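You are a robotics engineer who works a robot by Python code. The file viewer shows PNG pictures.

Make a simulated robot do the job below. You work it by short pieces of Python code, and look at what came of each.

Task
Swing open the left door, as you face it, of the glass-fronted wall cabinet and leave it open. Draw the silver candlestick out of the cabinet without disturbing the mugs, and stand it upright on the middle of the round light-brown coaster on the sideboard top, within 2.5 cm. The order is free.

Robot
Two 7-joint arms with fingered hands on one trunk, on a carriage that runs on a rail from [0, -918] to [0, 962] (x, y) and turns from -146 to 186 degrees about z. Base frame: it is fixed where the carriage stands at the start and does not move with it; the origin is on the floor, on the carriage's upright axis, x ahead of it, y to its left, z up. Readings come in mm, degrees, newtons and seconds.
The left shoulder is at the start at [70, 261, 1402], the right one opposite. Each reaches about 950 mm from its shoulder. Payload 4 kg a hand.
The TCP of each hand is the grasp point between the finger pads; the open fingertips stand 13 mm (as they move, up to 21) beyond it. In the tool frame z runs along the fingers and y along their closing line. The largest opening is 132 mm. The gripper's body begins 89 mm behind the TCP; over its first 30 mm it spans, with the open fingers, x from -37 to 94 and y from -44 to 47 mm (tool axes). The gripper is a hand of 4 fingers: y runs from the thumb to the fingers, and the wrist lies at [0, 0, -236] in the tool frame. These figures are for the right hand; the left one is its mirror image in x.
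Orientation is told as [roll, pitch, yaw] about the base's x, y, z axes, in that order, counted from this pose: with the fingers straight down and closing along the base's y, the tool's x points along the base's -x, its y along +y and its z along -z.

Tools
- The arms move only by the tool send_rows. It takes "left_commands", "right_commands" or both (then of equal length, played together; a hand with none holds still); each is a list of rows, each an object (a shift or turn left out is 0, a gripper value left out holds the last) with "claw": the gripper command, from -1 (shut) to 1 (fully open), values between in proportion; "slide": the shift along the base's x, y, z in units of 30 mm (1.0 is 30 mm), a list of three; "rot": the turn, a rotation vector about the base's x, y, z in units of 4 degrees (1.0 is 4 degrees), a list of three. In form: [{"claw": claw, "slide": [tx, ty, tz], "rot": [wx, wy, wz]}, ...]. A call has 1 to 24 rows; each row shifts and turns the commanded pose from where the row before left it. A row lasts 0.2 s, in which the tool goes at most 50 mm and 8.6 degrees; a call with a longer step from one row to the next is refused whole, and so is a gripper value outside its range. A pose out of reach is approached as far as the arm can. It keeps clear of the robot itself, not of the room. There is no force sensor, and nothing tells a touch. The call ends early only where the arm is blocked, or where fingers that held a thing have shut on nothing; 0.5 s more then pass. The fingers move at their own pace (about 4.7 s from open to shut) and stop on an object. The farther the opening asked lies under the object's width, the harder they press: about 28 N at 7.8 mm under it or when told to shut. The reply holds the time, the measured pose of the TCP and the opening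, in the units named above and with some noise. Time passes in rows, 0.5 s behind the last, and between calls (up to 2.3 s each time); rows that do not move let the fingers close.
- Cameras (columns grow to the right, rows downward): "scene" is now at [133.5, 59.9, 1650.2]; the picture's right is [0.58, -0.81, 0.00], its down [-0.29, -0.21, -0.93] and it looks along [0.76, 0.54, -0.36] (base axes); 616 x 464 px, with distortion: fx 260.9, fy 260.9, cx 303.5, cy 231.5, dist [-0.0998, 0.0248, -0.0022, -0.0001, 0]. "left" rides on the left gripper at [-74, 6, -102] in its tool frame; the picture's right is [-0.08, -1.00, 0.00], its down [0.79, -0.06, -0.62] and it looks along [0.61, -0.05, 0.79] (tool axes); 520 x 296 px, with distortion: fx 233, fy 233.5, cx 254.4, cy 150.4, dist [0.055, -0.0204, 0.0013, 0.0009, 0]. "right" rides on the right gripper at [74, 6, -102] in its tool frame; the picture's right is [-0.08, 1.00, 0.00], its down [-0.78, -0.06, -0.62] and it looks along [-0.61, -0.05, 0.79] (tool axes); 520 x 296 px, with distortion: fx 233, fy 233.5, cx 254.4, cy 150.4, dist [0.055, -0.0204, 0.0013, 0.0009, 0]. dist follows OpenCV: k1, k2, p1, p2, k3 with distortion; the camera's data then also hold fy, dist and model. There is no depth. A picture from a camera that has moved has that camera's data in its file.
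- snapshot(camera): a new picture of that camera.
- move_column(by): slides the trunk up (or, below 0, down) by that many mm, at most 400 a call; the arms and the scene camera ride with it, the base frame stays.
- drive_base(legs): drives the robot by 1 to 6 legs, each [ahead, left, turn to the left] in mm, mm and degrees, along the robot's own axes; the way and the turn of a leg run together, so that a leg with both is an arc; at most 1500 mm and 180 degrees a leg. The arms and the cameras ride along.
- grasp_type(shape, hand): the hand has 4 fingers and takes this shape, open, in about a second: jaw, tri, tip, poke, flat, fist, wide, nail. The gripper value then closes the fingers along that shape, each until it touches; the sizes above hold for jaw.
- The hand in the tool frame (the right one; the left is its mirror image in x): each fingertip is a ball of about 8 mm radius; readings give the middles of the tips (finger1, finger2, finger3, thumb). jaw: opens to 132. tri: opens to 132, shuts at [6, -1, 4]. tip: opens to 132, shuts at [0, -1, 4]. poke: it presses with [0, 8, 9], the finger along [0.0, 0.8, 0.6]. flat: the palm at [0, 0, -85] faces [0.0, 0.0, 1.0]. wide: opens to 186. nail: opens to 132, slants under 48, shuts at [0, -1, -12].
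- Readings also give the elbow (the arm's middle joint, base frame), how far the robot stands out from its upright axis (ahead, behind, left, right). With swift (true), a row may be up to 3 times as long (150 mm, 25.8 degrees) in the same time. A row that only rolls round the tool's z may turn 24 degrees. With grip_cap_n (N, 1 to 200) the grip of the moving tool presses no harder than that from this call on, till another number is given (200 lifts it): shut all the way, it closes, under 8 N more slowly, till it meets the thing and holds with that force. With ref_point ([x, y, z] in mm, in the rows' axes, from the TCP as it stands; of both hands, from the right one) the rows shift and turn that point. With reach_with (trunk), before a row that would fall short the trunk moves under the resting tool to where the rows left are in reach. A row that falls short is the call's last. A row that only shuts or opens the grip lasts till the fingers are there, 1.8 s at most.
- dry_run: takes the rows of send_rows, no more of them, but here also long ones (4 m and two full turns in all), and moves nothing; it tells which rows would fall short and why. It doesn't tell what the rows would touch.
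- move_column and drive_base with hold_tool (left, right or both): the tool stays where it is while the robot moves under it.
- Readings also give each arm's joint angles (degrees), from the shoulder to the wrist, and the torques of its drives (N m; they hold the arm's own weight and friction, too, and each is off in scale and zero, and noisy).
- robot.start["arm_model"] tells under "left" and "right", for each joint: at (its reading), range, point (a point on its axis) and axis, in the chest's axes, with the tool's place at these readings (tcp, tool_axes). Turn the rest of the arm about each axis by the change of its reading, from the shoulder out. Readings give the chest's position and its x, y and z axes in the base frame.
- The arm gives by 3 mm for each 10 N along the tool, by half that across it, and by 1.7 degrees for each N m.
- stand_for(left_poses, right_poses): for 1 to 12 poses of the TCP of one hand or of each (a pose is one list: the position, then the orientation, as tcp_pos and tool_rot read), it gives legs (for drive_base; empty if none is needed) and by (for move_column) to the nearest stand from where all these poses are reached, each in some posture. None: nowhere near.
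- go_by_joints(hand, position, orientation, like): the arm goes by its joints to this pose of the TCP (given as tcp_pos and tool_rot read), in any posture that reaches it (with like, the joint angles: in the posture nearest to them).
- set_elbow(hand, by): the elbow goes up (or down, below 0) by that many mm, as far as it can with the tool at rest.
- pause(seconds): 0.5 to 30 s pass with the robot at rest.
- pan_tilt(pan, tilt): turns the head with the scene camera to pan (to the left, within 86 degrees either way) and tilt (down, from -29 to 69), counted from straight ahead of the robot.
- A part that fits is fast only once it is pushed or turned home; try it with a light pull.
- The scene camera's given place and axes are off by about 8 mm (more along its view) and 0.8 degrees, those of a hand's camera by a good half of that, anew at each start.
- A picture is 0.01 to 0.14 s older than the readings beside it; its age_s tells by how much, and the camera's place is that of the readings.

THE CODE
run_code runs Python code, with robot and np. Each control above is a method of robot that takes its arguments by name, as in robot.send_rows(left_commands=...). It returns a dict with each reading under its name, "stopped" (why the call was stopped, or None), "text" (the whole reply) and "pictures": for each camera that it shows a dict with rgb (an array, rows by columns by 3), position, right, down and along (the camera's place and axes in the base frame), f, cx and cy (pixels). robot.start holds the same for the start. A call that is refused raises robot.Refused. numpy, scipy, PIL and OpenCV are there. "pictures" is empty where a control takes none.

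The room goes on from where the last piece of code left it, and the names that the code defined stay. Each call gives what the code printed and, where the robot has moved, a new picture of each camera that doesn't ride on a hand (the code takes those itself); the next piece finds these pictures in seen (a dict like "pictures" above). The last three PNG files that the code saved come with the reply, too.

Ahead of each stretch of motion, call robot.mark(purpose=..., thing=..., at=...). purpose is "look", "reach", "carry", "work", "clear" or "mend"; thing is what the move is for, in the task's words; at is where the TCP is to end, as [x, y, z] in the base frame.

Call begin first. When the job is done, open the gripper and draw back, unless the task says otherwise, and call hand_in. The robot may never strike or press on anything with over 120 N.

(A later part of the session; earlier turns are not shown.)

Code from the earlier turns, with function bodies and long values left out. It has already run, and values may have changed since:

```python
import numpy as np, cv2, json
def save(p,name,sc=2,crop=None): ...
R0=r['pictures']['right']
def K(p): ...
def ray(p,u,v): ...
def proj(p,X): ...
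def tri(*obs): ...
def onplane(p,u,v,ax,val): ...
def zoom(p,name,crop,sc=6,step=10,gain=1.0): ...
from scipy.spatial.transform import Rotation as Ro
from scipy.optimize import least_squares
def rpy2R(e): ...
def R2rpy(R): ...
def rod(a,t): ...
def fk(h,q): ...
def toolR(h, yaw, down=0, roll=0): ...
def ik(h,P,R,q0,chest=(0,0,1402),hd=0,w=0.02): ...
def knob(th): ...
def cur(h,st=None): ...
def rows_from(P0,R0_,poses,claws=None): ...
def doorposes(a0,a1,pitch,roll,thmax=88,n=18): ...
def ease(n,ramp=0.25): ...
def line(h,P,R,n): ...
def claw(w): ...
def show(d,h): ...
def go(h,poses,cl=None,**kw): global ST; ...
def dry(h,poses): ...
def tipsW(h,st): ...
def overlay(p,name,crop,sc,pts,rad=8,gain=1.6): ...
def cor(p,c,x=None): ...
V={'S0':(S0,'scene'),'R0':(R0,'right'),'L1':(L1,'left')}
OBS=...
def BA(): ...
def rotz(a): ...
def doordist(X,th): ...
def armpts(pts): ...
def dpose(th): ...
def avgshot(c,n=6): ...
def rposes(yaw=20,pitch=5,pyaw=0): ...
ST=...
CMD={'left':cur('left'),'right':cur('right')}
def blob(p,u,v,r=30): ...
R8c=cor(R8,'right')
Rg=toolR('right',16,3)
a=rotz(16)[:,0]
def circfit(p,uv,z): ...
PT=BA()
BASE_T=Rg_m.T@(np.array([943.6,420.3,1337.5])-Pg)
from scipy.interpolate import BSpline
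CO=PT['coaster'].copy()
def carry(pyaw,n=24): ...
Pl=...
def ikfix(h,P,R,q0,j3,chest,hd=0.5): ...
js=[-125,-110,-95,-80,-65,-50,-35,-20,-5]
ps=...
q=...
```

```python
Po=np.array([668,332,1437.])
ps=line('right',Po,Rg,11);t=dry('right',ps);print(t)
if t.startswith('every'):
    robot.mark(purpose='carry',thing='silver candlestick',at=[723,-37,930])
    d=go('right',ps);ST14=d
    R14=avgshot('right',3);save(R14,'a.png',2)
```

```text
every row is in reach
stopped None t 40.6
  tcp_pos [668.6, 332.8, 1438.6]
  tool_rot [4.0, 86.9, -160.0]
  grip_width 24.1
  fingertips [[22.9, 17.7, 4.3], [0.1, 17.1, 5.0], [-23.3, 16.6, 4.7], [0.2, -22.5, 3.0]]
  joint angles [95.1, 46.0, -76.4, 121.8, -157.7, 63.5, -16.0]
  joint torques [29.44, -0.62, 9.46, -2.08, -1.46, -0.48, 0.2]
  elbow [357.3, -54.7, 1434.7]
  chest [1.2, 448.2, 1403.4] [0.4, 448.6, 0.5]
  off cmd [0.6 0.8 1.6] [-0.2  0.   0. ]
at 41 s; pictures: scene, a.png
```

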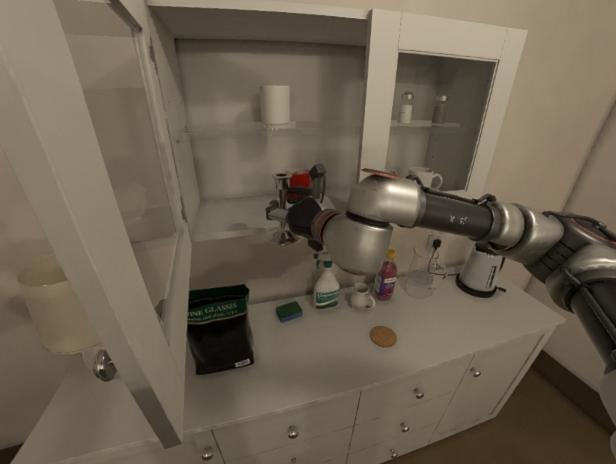

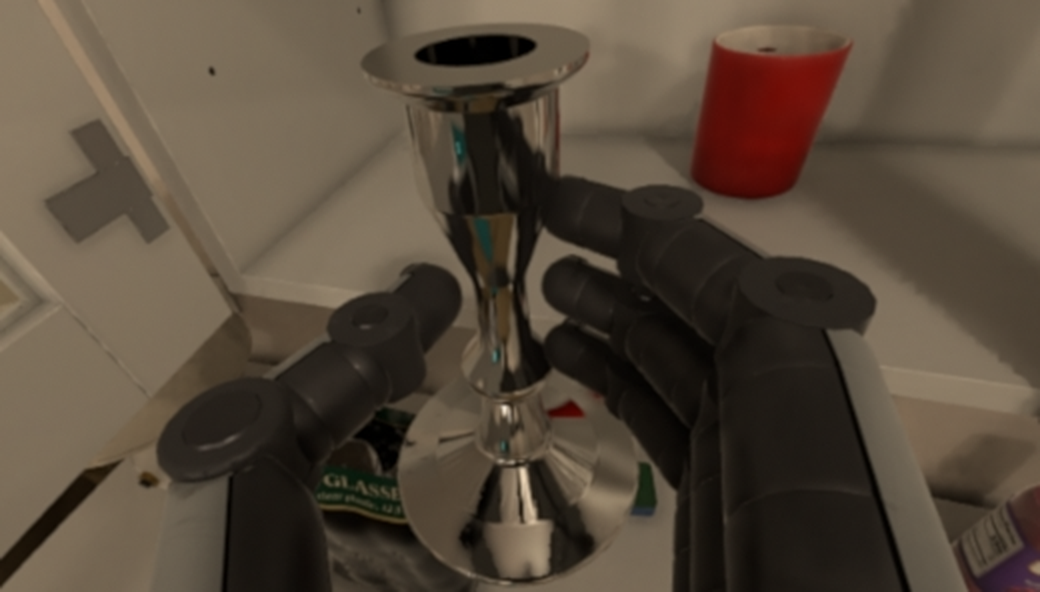

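```python
robot.mark(purpose='carry',thing='silver candlestick',at=[723,-37,930])
ST=robot.move_column(by=-400);show(ST,'right');ST15=ST
CMD['right']=(cur('right')[0],Rg);CMD['left']=cur('left')
S15=avgshot('scene');save(S15,'a.png',2)
for pyaw in (-5,0,4):
    Rp=toolR('right',pyaw,3);Pp=CO-Rp@BASE_T
    print(pyaw,dry('right',line('right',Pp+[0,0,35],Rp,14)+[(Pp+[0,0,15],Rp),(Pp-[0,0,8],Rp),(Pp-Rp[:,2]*60,Rp),(Pp-Rp[:,2]*130+[0,0,40],Rp)])[:250])
print(proj(cor(S15,'scene'),CO))
```

```text
stopped None t 46.0
  tcp_pos [669.2, 332.0, 1040.8]
  tool_rot [4.1, 87.0, -159.7]
  grip_width 24.1
  fingertips [[22.9, 17.7, 4.3], [0.1, 17.1, 5.0], [-23.3, 16.6, 4.7], [0.2, -22.5, 3.0]]
  joint angles [95.2, 45.9, -76.3, 121.7, -157.5, 63.5, -16.2]
  joint torques [28.78, 0.31, 9.63, -1.52, -1.57, -0.44, 0.2]
  elbow [354.4, -54.6, 1036.3]
  chest [0.9, 449.0, 1001.9] [0.4, 448.6, 0.5]
-5 every row is in reach
0 every row is in reach
4 every row is in reach
[[402.6 243.8]]
at 46 s; pictures: scene, a.png
```

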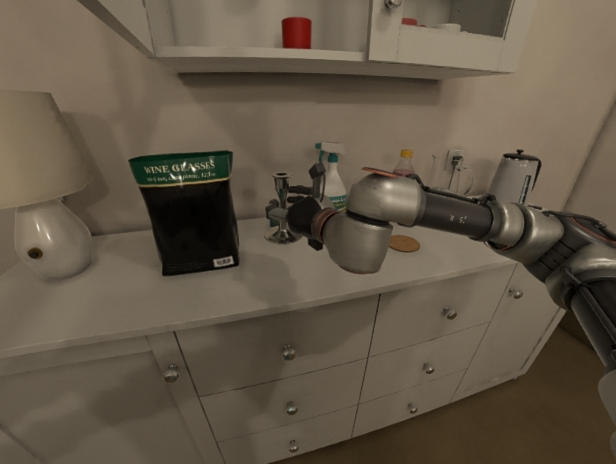

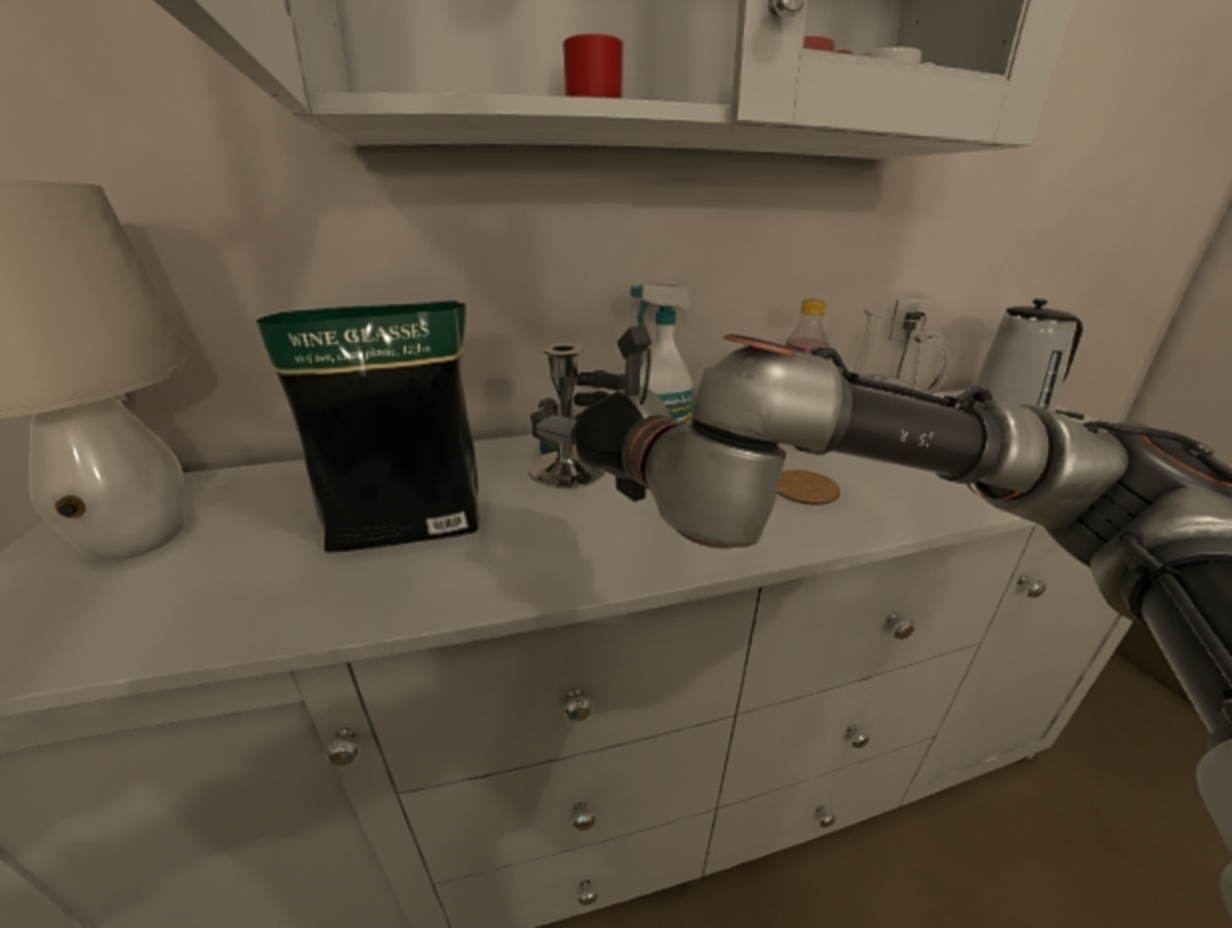

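```python
def contour(p,u,v):
    a=cv2.resize(np.asarray(p['rgb'],np.float32),None,fx=4,fy=4,interpolation=cv2.INTER_LINEAR)
    ch=(a[...,0]-a[...,2]);c_in=np.median(ch[v*4-6:v*4+6,u*4-6:u*4+6]);c_out=np.median(ch[max(0,v*4-140):v*4+140,u*4-140:u*4+140])
    m=(ch>(c_in+c_out)/2).astype(np.uint8);m=cv2.morphologyEx(m,cv2.MORPH_CLOSE,np.ones((5,5)))
    n,lab=cv2.connectedComponents(m);m=(lab==lab[v*4,u*4]).astype(np.uint8)
    c=max(cv2.findContours(m,cv2.RETR_EXTERNAL,cv2.CHAIN_APPROX_NONE)[0],key=len)[:,0];return (c[::5]+.5)/4-.5
V['S15']=(S15,'scene')
for vn,u,v in [('S0',453,437),('S9',383,336),('S15',405,243),('R0',262,69),('L1',303,236),('R8',261,280)]:
    p=cor(*V[vn]);c=contour(p,u,v)
    if vn=='S15':c=c[c[:,0]>392]
    if vn=='R8':c=c[c[:,1]<293]
    f,e=circfit(p,c,847);print(vn,f,round(e,1));OBS['coaster'][vn]=tuple(proj(p,[f[0],f[1],847])[0])
PT=BA();CO=PT['coaster']+[0,0,1.5]
Rp=toolR('right',0,3);Pp=CO-Rp@BASE_T;print(CO,Pp)
ps=line('right',Pp+[0,0,30],Rp,16);t=dry('right',ps);print(t)
if t.startswith('every') and np.linalg.norm(CO-[726,-35,848])<12:
    robot.mark(purpose='carry',thing='silver candlestick',at=Pp.tolist())
    d=go('right',ps);ST16=d
    R16=avgshot('right');save(R16,'a.png',2);S16=avgshot('scene');zoom(S16,'b.png',(360,170,520,290),7,10,1.6)
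```

```text
S0 [728.7 -36.   48.8] 0.9
S9 [727.6 -36.1  48.2] 1.6
S15 [736.  -41.6  49.5] 1.3
R0 [727.6 -32.9  48.1] 1.9
L1 [727.7 -35.8  49.5] 1.2
R8 [724.6 -29.7  48.3] 0.9
scene [-1.73, 4.43, 1.87, 0.09, 0.11, 0.28]
left [6.89, 4.21, -5.41, -0.32, -0.22, 0.03]
right [0.6, -3.51, 2.06, 0.02, 0.46, -0.17]
knobL [ 725.1  158.5 1430.8] +- [1.3 0.6 1. ]
knobR [ 724.4   84.7 1430.9] +- [1.1 0.7 0.9]
gapB [ 744.5  121.6 1326.1] +- [2.2 1.  2.4]
glR [ 747.4   49.8 1392. ] +- [1.3 0.8 1. ]
glL [ 748.1  193.5 1392.2] +- [1.6 1.  1.3]
stL [ 748.   193.1 1322.1] +- [1.6 1.1 1.6]
stR [ 747.2   51.3 1322.2] +- [1.5 1.2 1.5]
coaster [723.7 -32.9 854.4] +- [1.8 1.3 3.1]
candbase [ 944.2  420.5 1339.8] +- [1.7 1.  1.4]
spongeFR [913.6 230.7 871.3] +- [ 7.2  2.9 10.9]
spongeFL [898.1 322.5 872.4] +- [6.1 3.8 9.4]
knop [ 942.5  420.3 1390.4] +- [2.  0.9 1.2]
top [ 946.9  421.8 1478.2] +- [8.4 2.5 2.6]
pin [ 821.2  552.  1557.7] +- [6.9 2.9 1.9]
pin2 [ 996.1  554.1 1556.6] +- [9.8 3.6 2.3]
mugtop [ 959.8  232.4 1431.7] +- [8.1 2.  2.9]
rms 0.6213686321264138 max 2.6170147447260206
[723.7 -32.9 855.9] [721.1 -35.5 937.6]
every row is in reach
stopped None t 49.7
  tcp_pos [721.0, -34.9, 965.5]
  tool_rot [1.3, 86.8, -178.7]
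  grip_width 23.5
  fingertips [[22.9, 17.7, 4.3], [0.1, 17.1, 5.0], [-23.3, 16.6, 4.7], [0.2, -22.5, 3.0]]
  joint angles [86.0, 78.7, -79.7, 103.9, -159.3, 27.2, -20.7]
  joint torques [24.16, 1.26, 10.5, -0.99, -0.5, -0.61, 0.19]
  elbow [176.5, -170.0, 1002.2]
  chest [-0.0, 449.1, 1005.7] [0.4, 448.6, 0.5]
  off cmd [-0.1  0.6 -2.1] [-0.1  0.2  0. ]
at 50 s; pictures: scene, a.png, b.png
```

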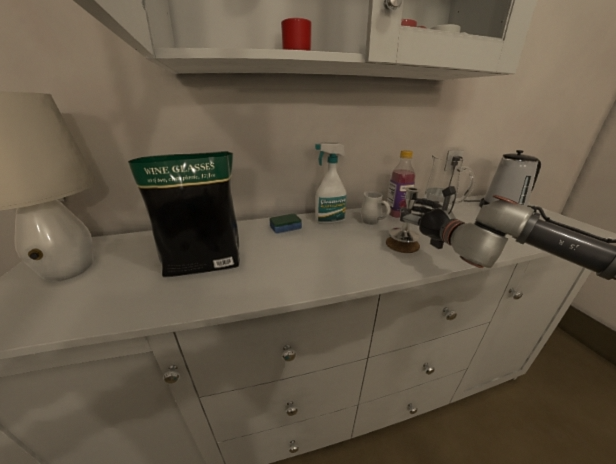

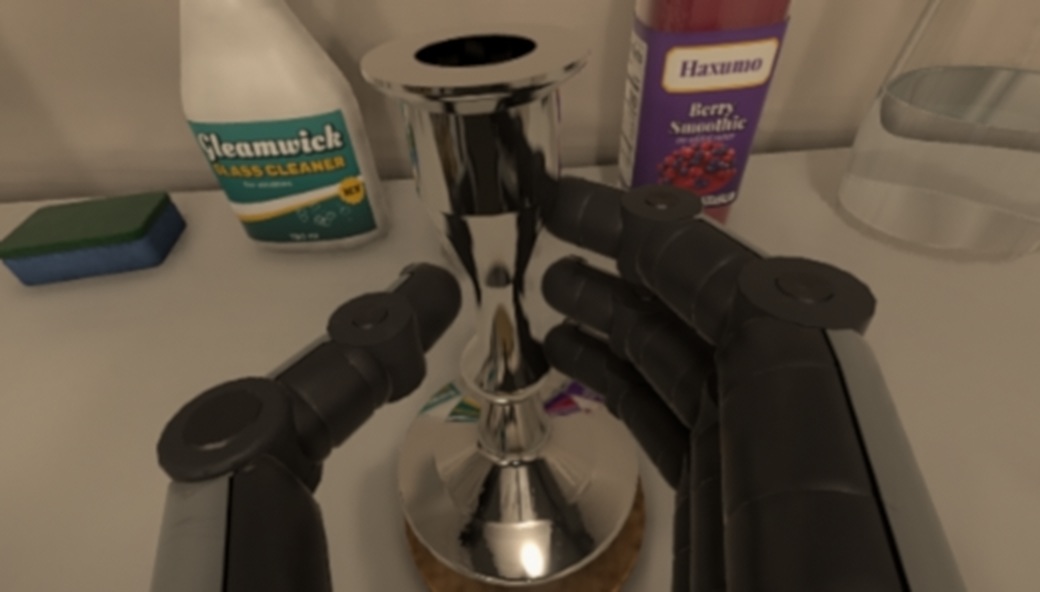

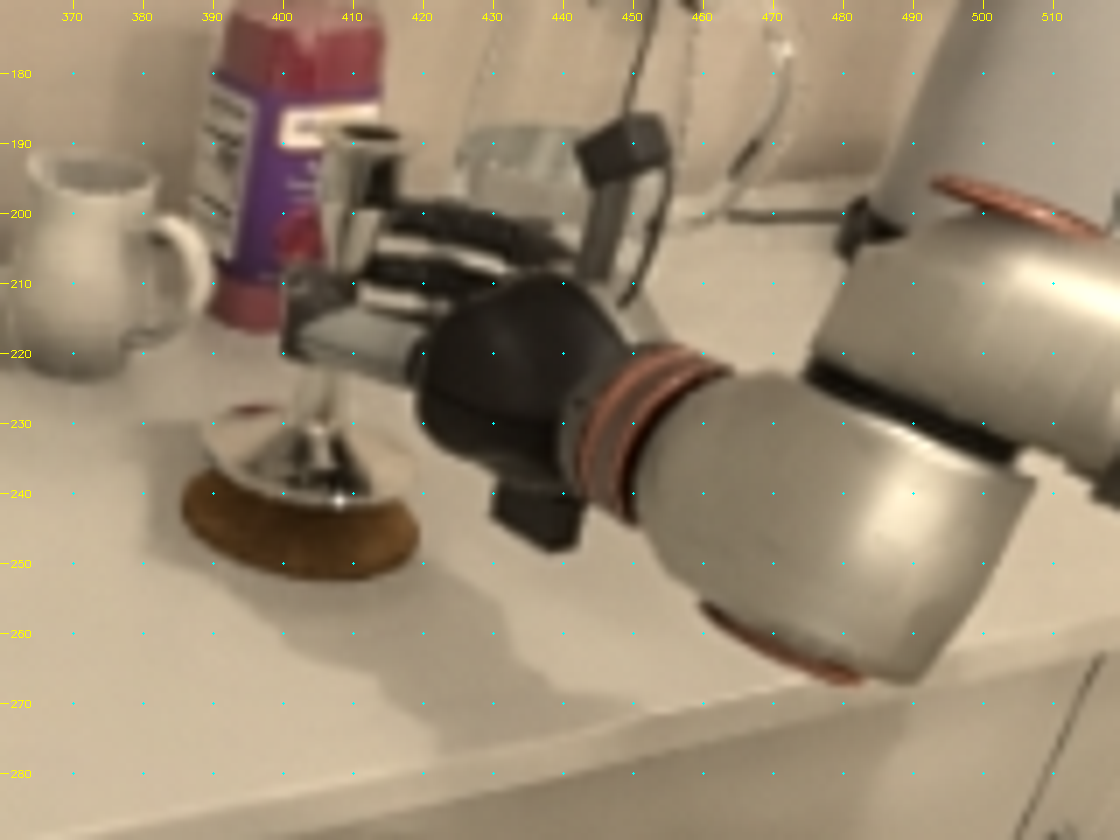

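```python
P,R=cur('right');B=P+R@BASE_T;S16c=cor(S16,'scene');R16c=cor(R16,'right')
print('base',B,'proj',proj(S16c,[B+[0,0,2],B+[0,0,140]]),'seen ~ (403.7,234.6),(411.5,188.5)')
print('coaster by hand cam',circfit(R16c,[(202.3,262),(205,278),(213,293),(322.5,255),(320.5,273),(312,291)],855))
print('z base, coaster',onplane(S16c,403.7,234.6,0,B[0]),onplane(S16c,402.5,243.6,0,B[0]))
d=go('right',line('right',Pp+[0,0,2],Rp,7));ST17=d
R17=avgshot('right');save(R17,'a.png',2);S17=avgshot('scene');zoom(S17,'b.png',(370,180,450,265),12,10,1.6)
```

```text
base [723.2 -32.4 883.8] proj [[404.5 233.9]
 [412.9 188.8]] seen ~ (403.7,234.6),(411.5,188.5)
coaster by hand cam (array([722.9, -33.7,  49.4]), np.float64(0.21252657939084685))
z base, coaster [723.2 -30.1 883.8] [723.2 -32.1 853. ]
stopped None t 51.3
  tcp_pos [721.1, -35.6, 936.4]
  tool_rot [1.6, 86.8, -178.3]
  grip_width 23.5
  fingertips [[22.9, 17.7, 4.3], [0.1, 17.1, 5.0], [-23.3, 16.6, 4.7], [0.2, -22.5, 3.0]]
  joint angles [71.4, 78.2, -66.7, 104.1, -163.7, 26.9, -19.5]
  joint torques [23.49, 4.41, 10.4, -0.4, -0.66, -0.49, 0.21]
  elbow [176.0, -169.9, 980.1]
  chest [1.2, 449.4, 1001.9] [0.4, 448.6, 0.5]
  off cmd [-0.  -0.1 -3.2] [-0.1  0.2  0.1]
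at 51 s; pictures: scene, a.png, b.png
```

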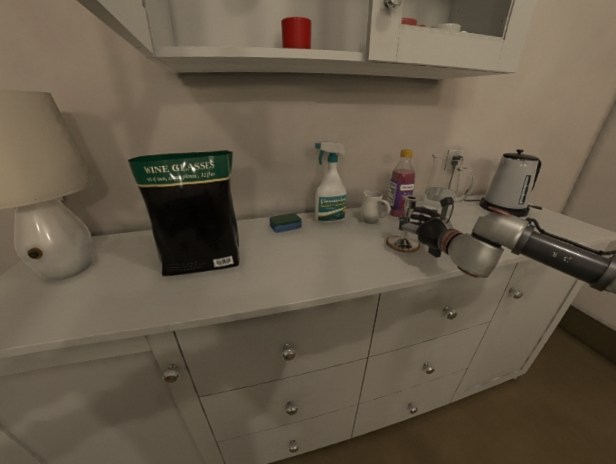

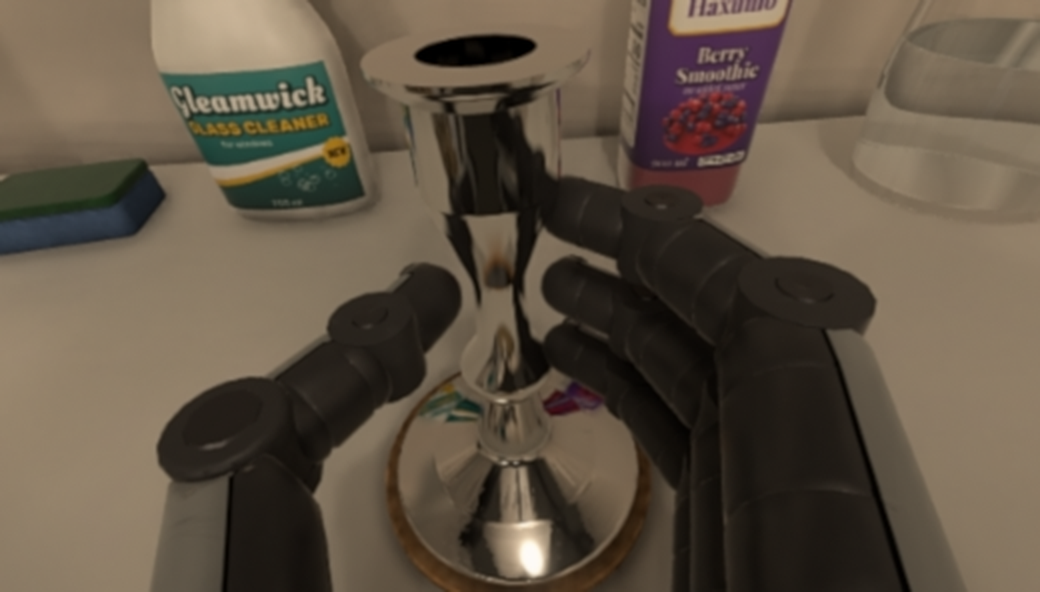

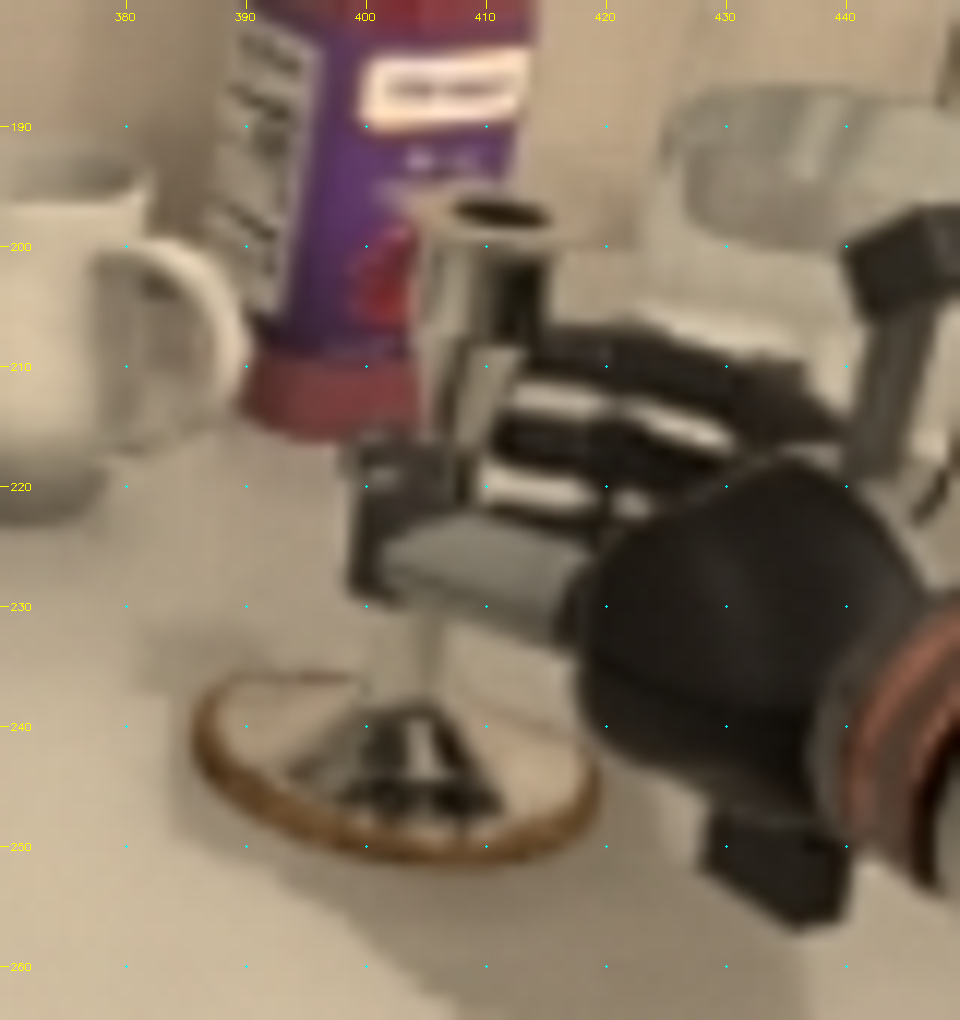

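```python
ps=line('right',Pp+[0,0,-1],Rp,2);t=dry('right',ps);print(t)
if t.startswith('every'):
    d=go('right',ps);ST18=d
    R18=avgshot('right');S18=avgshot('scene')
    zoom(R17,'a.png',(180,170,340,296),5,10,1.6);zoom(R18,'b.png',(180,170,340,296),5,10,1.6)
```

```text
every row is in reach
stopped None t 52.2
  tcp_pos [719.8, -35.6, 936.5]
  tool_rot [2.7, 86.9, -177.3]
  grip_width 23.5
  fingertips [[22.9, 17.7, 4.3], [0.1, 17.1, 5.0], [-23.3, 16.6, 4.7], [0.2, -22.5, 3.0]]
  joint angles [67.4, 78.0, -62.3, 103.9, -162.8, 26.8, -21.2]
  joint torques [17.93, 4.64, 7.91, -0.1, -0.05, -0.16, 0.18]
  elbow [178.5, -169.8, 973.3]
  chest [0.4, 448.3, 1001.2] [0.4, 448.6, 0.5]
  off cmd [-1.3 -0.1 -0.1] [-0.1  0.1  0. ]
at 52 s; pictures: scene, a.png, b.png
```

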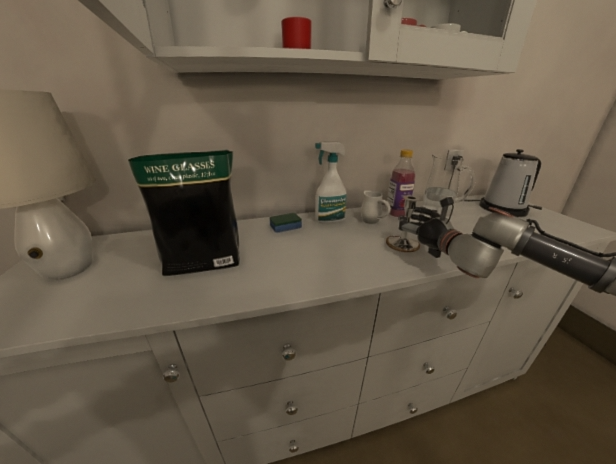

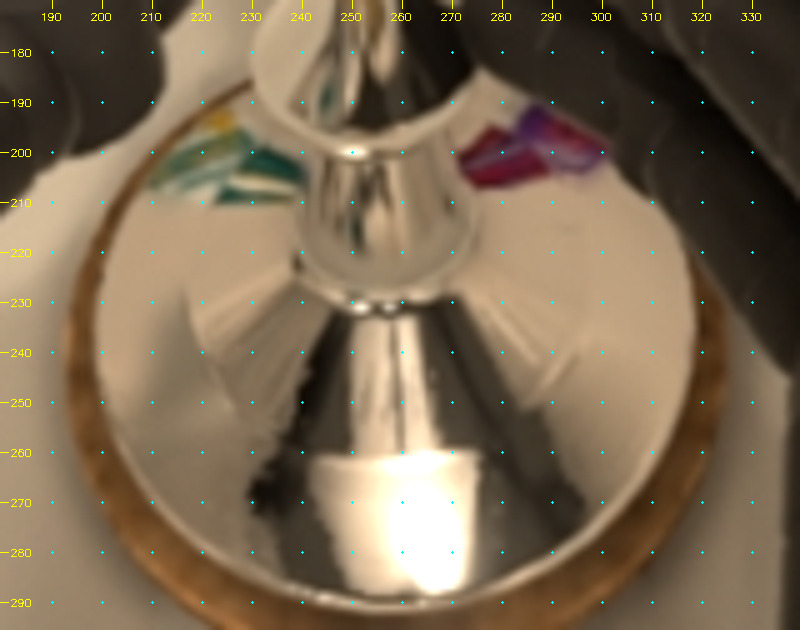

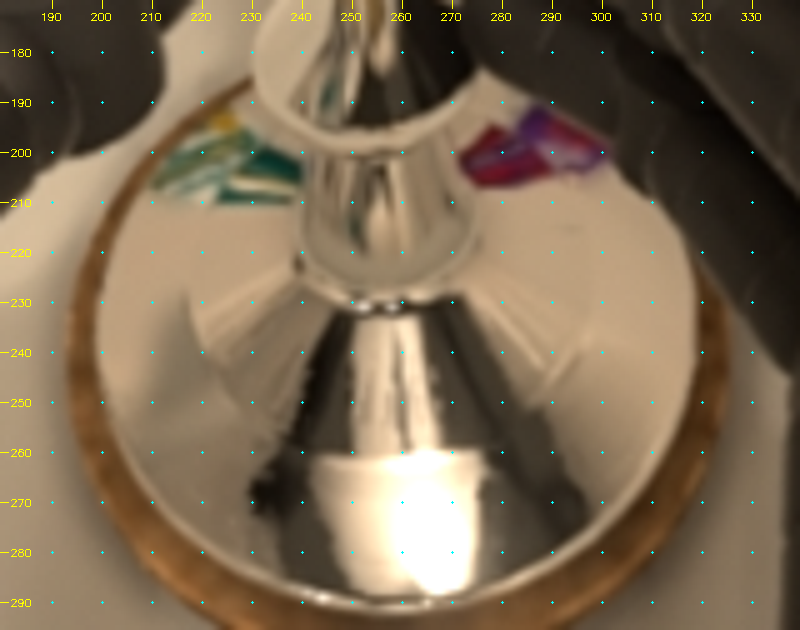

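```python
P0=CMD['right'][0];Pe=P0+[-160,-5,60]
ps=[(P0+np.array([-160*u,-5*u*u,60*u*u]),Rp) for u in ease(9)];t=dry('right',ps);print(t)
robot.mark(purpose='clear',thing='silver candlestick',at=Pe.tolist())
d=go('right',[CMD['right']],claw(72))
if t.startswith('every') and d['right_grip_width']>60:
    d=go('right',ps)
R19=avgshot('right');S19=avgshot('scene');zoom(R19,'a.png',(170,0,340,150),6,10,1.6);save(S19,'b.png',2)
save(avgshot('left',3),'c.png',2)
```

```text
every row is in reach
stopped None t 54.4
  tcp_pos [720.7, -35.6, 933.9]
  tool_rot [1.8, 86.9, -178.1]
  grip_width 70.9
  fingertips [[22.2, 43.2, 5.0], [0.6, 43.2, 5.1], [-23.4, 43.0, 5.7], [0.5, -44.9, 3.8]]
  joint angles [67.1, 77.8, -62.2, 103.8, -163.4, 26.7, -20.8]
  joint torques [18.61, 4.27, 8.84, -0.45, -0.35, -0.24, 0.21]
  elbow [180.1, -170.0, 973.1]
  chest [0.4, 448.1, 1001.2] [0.4, 448.6, 0.5]
  off cmd [-0.4 -0.1 -2.7] [-0.1  0.1  0.1]
stopped None t 58.3
  tcp_pos [561.1, -37.9, 993.3]
  tool_rot [1.3, 86.8, -178.7]
  grip_width 71.0
  fingertips [[22.2, 43.2, 5.0], [0.1, 44.0, 5.5], [-23.4, 43.0, 5.7], [0.5, -44.9, 3.8]]
  joint angles [-5.7, 54.4, 39.6, 124.2, -125.3, 48.0, -78.1]
  joint torques [10.53, 11.13, 5.69, 0.66, 0.15, -0.7, 0.16]
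  elbow [78.4, -127.9, 800.6]
  chest [-0.9, 448.9, 1002.7] [0.4, 448.6, 0.5]
  off cmd [-0.   2.6 -3.3] [-0.1  0.2  0. ]
at 58 s; pictures: scene, a.png, b.png, c.png
```

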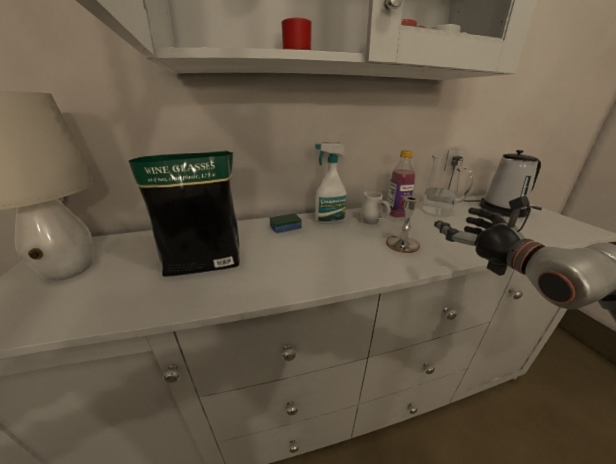

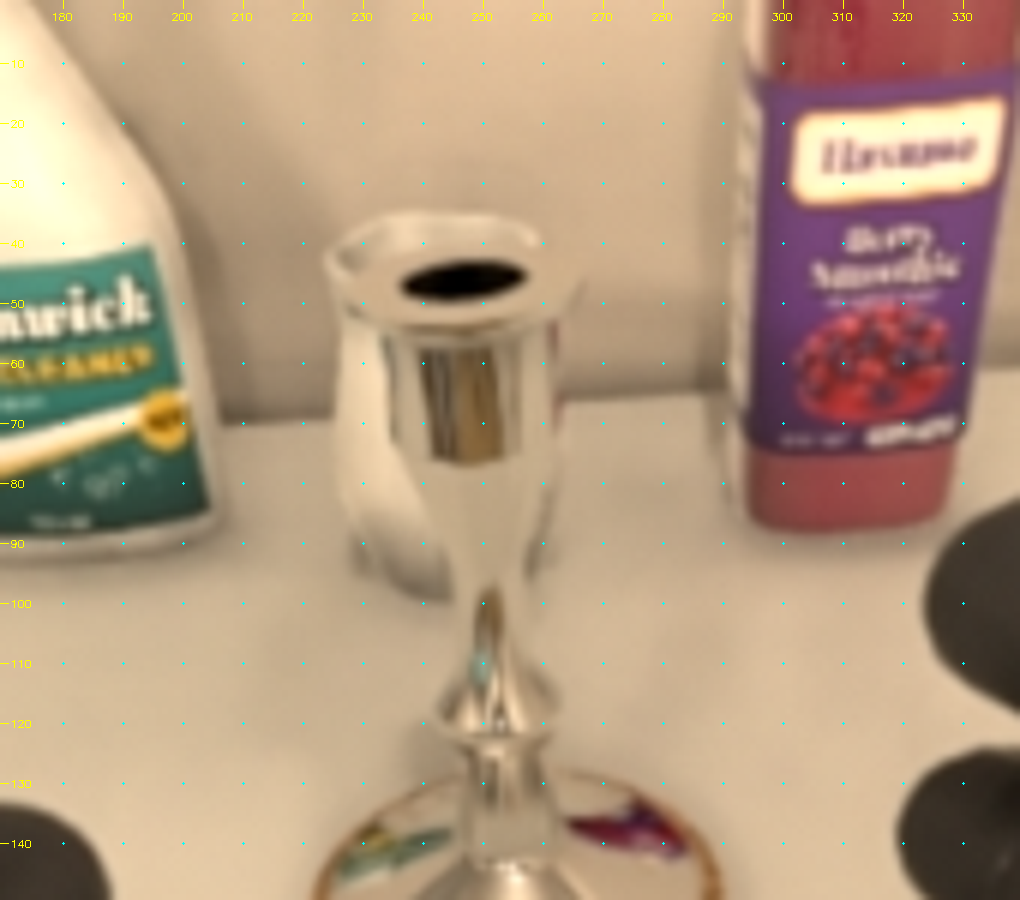

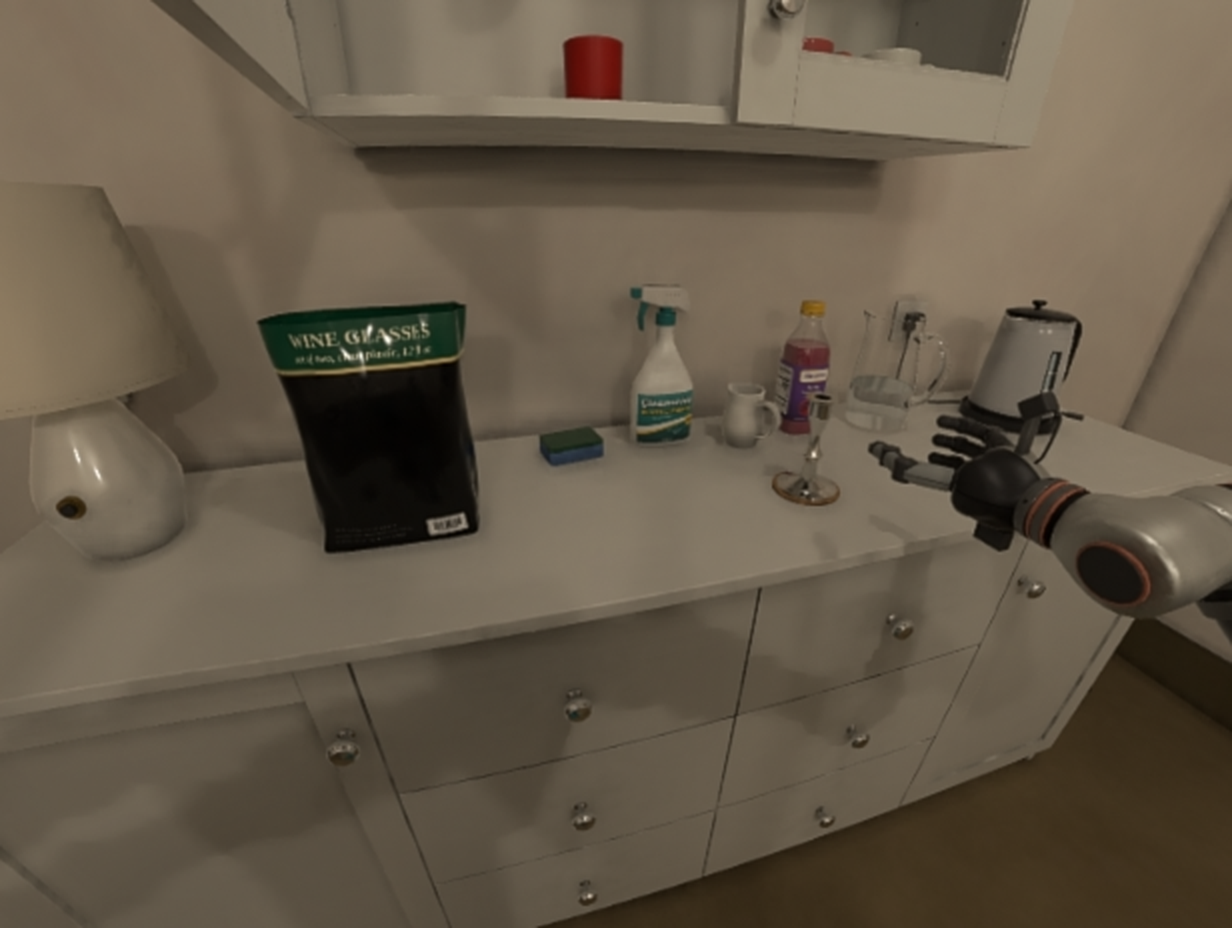

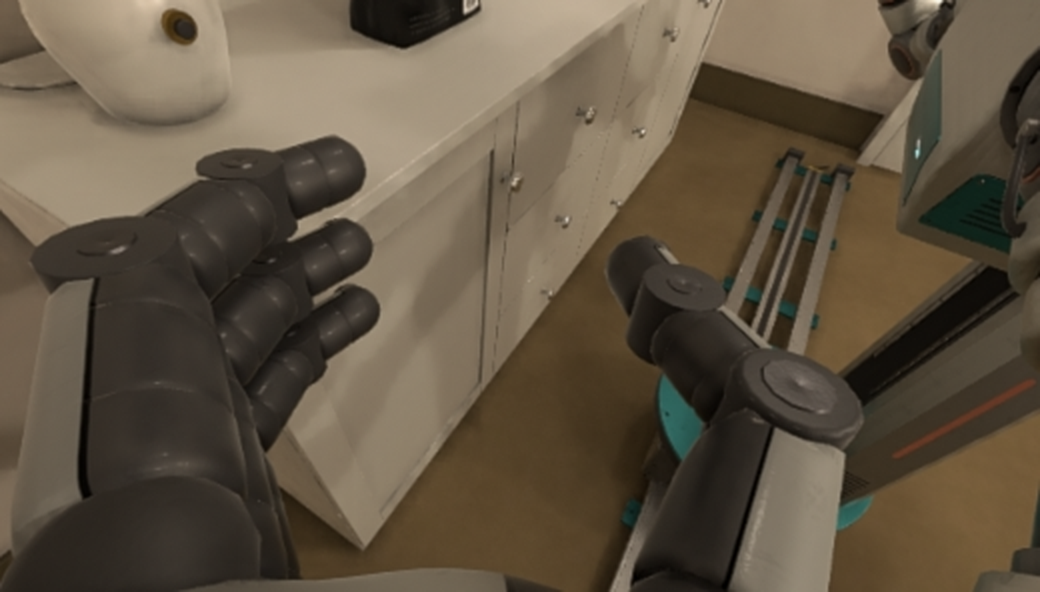

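```python
R19c=cor(R19,'right');S19c=cor(S19,'scene')
top=tri((R19c,246.7,46.2),(S19c,410.5,198));print('top',top,'coaster',CO,'offset',np.linalg.norm(top[0][:2]-CO[:2]))
A_,B_=onplane(S19c,77,0,2,1322),onplane(S19c,147,57.5,2,1322);print(A_,B_,'door angle',np.degrees(np.arctan2(B_[0]-A_[0],B_[1]-A_[1])))
print('red mug top now expected at',proj(S19c,PT['mugtop']))
zoom(R19,'a.png',(195,30,320,190),6,10,1.5)
```

```text
top (array([726.9, -32.9, 994.7]), [0.4, 0.4]) coaster [723.7 -32.9 855.9] offset 3.240016628474235
[ 462.6  546.3 1322. ] [ 770.8  571.3 1322. ] door angle 85.3625399261957
red mug top now expected at [[295.9  23.2]]
at 58 s; pictures: a.png
```

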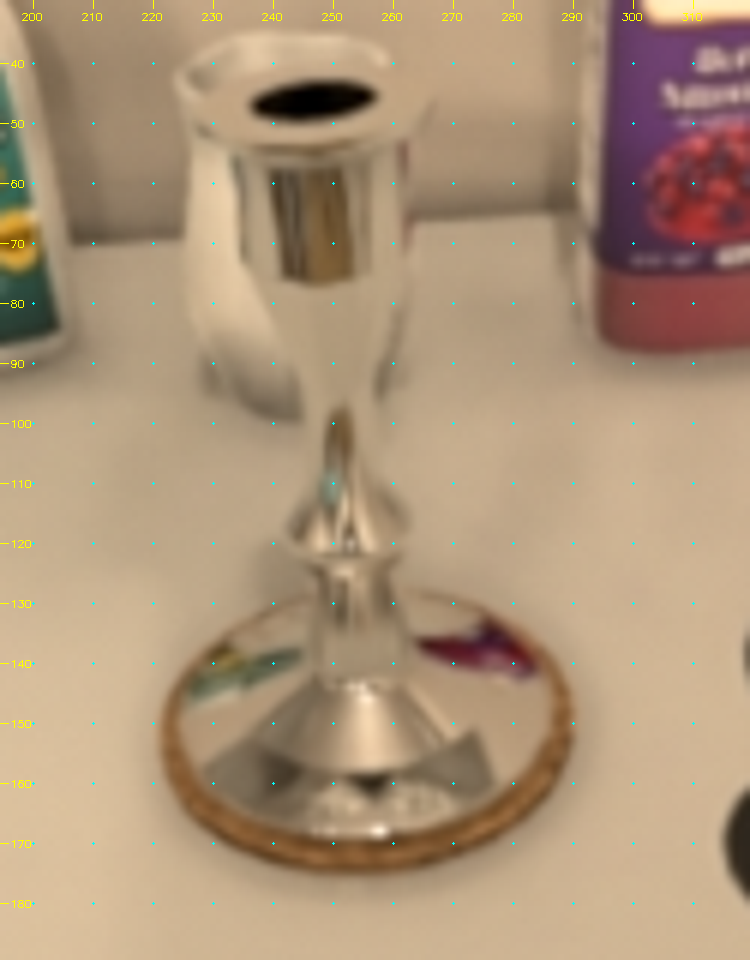

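Request:
hand_in()

```text
Handed in.
```

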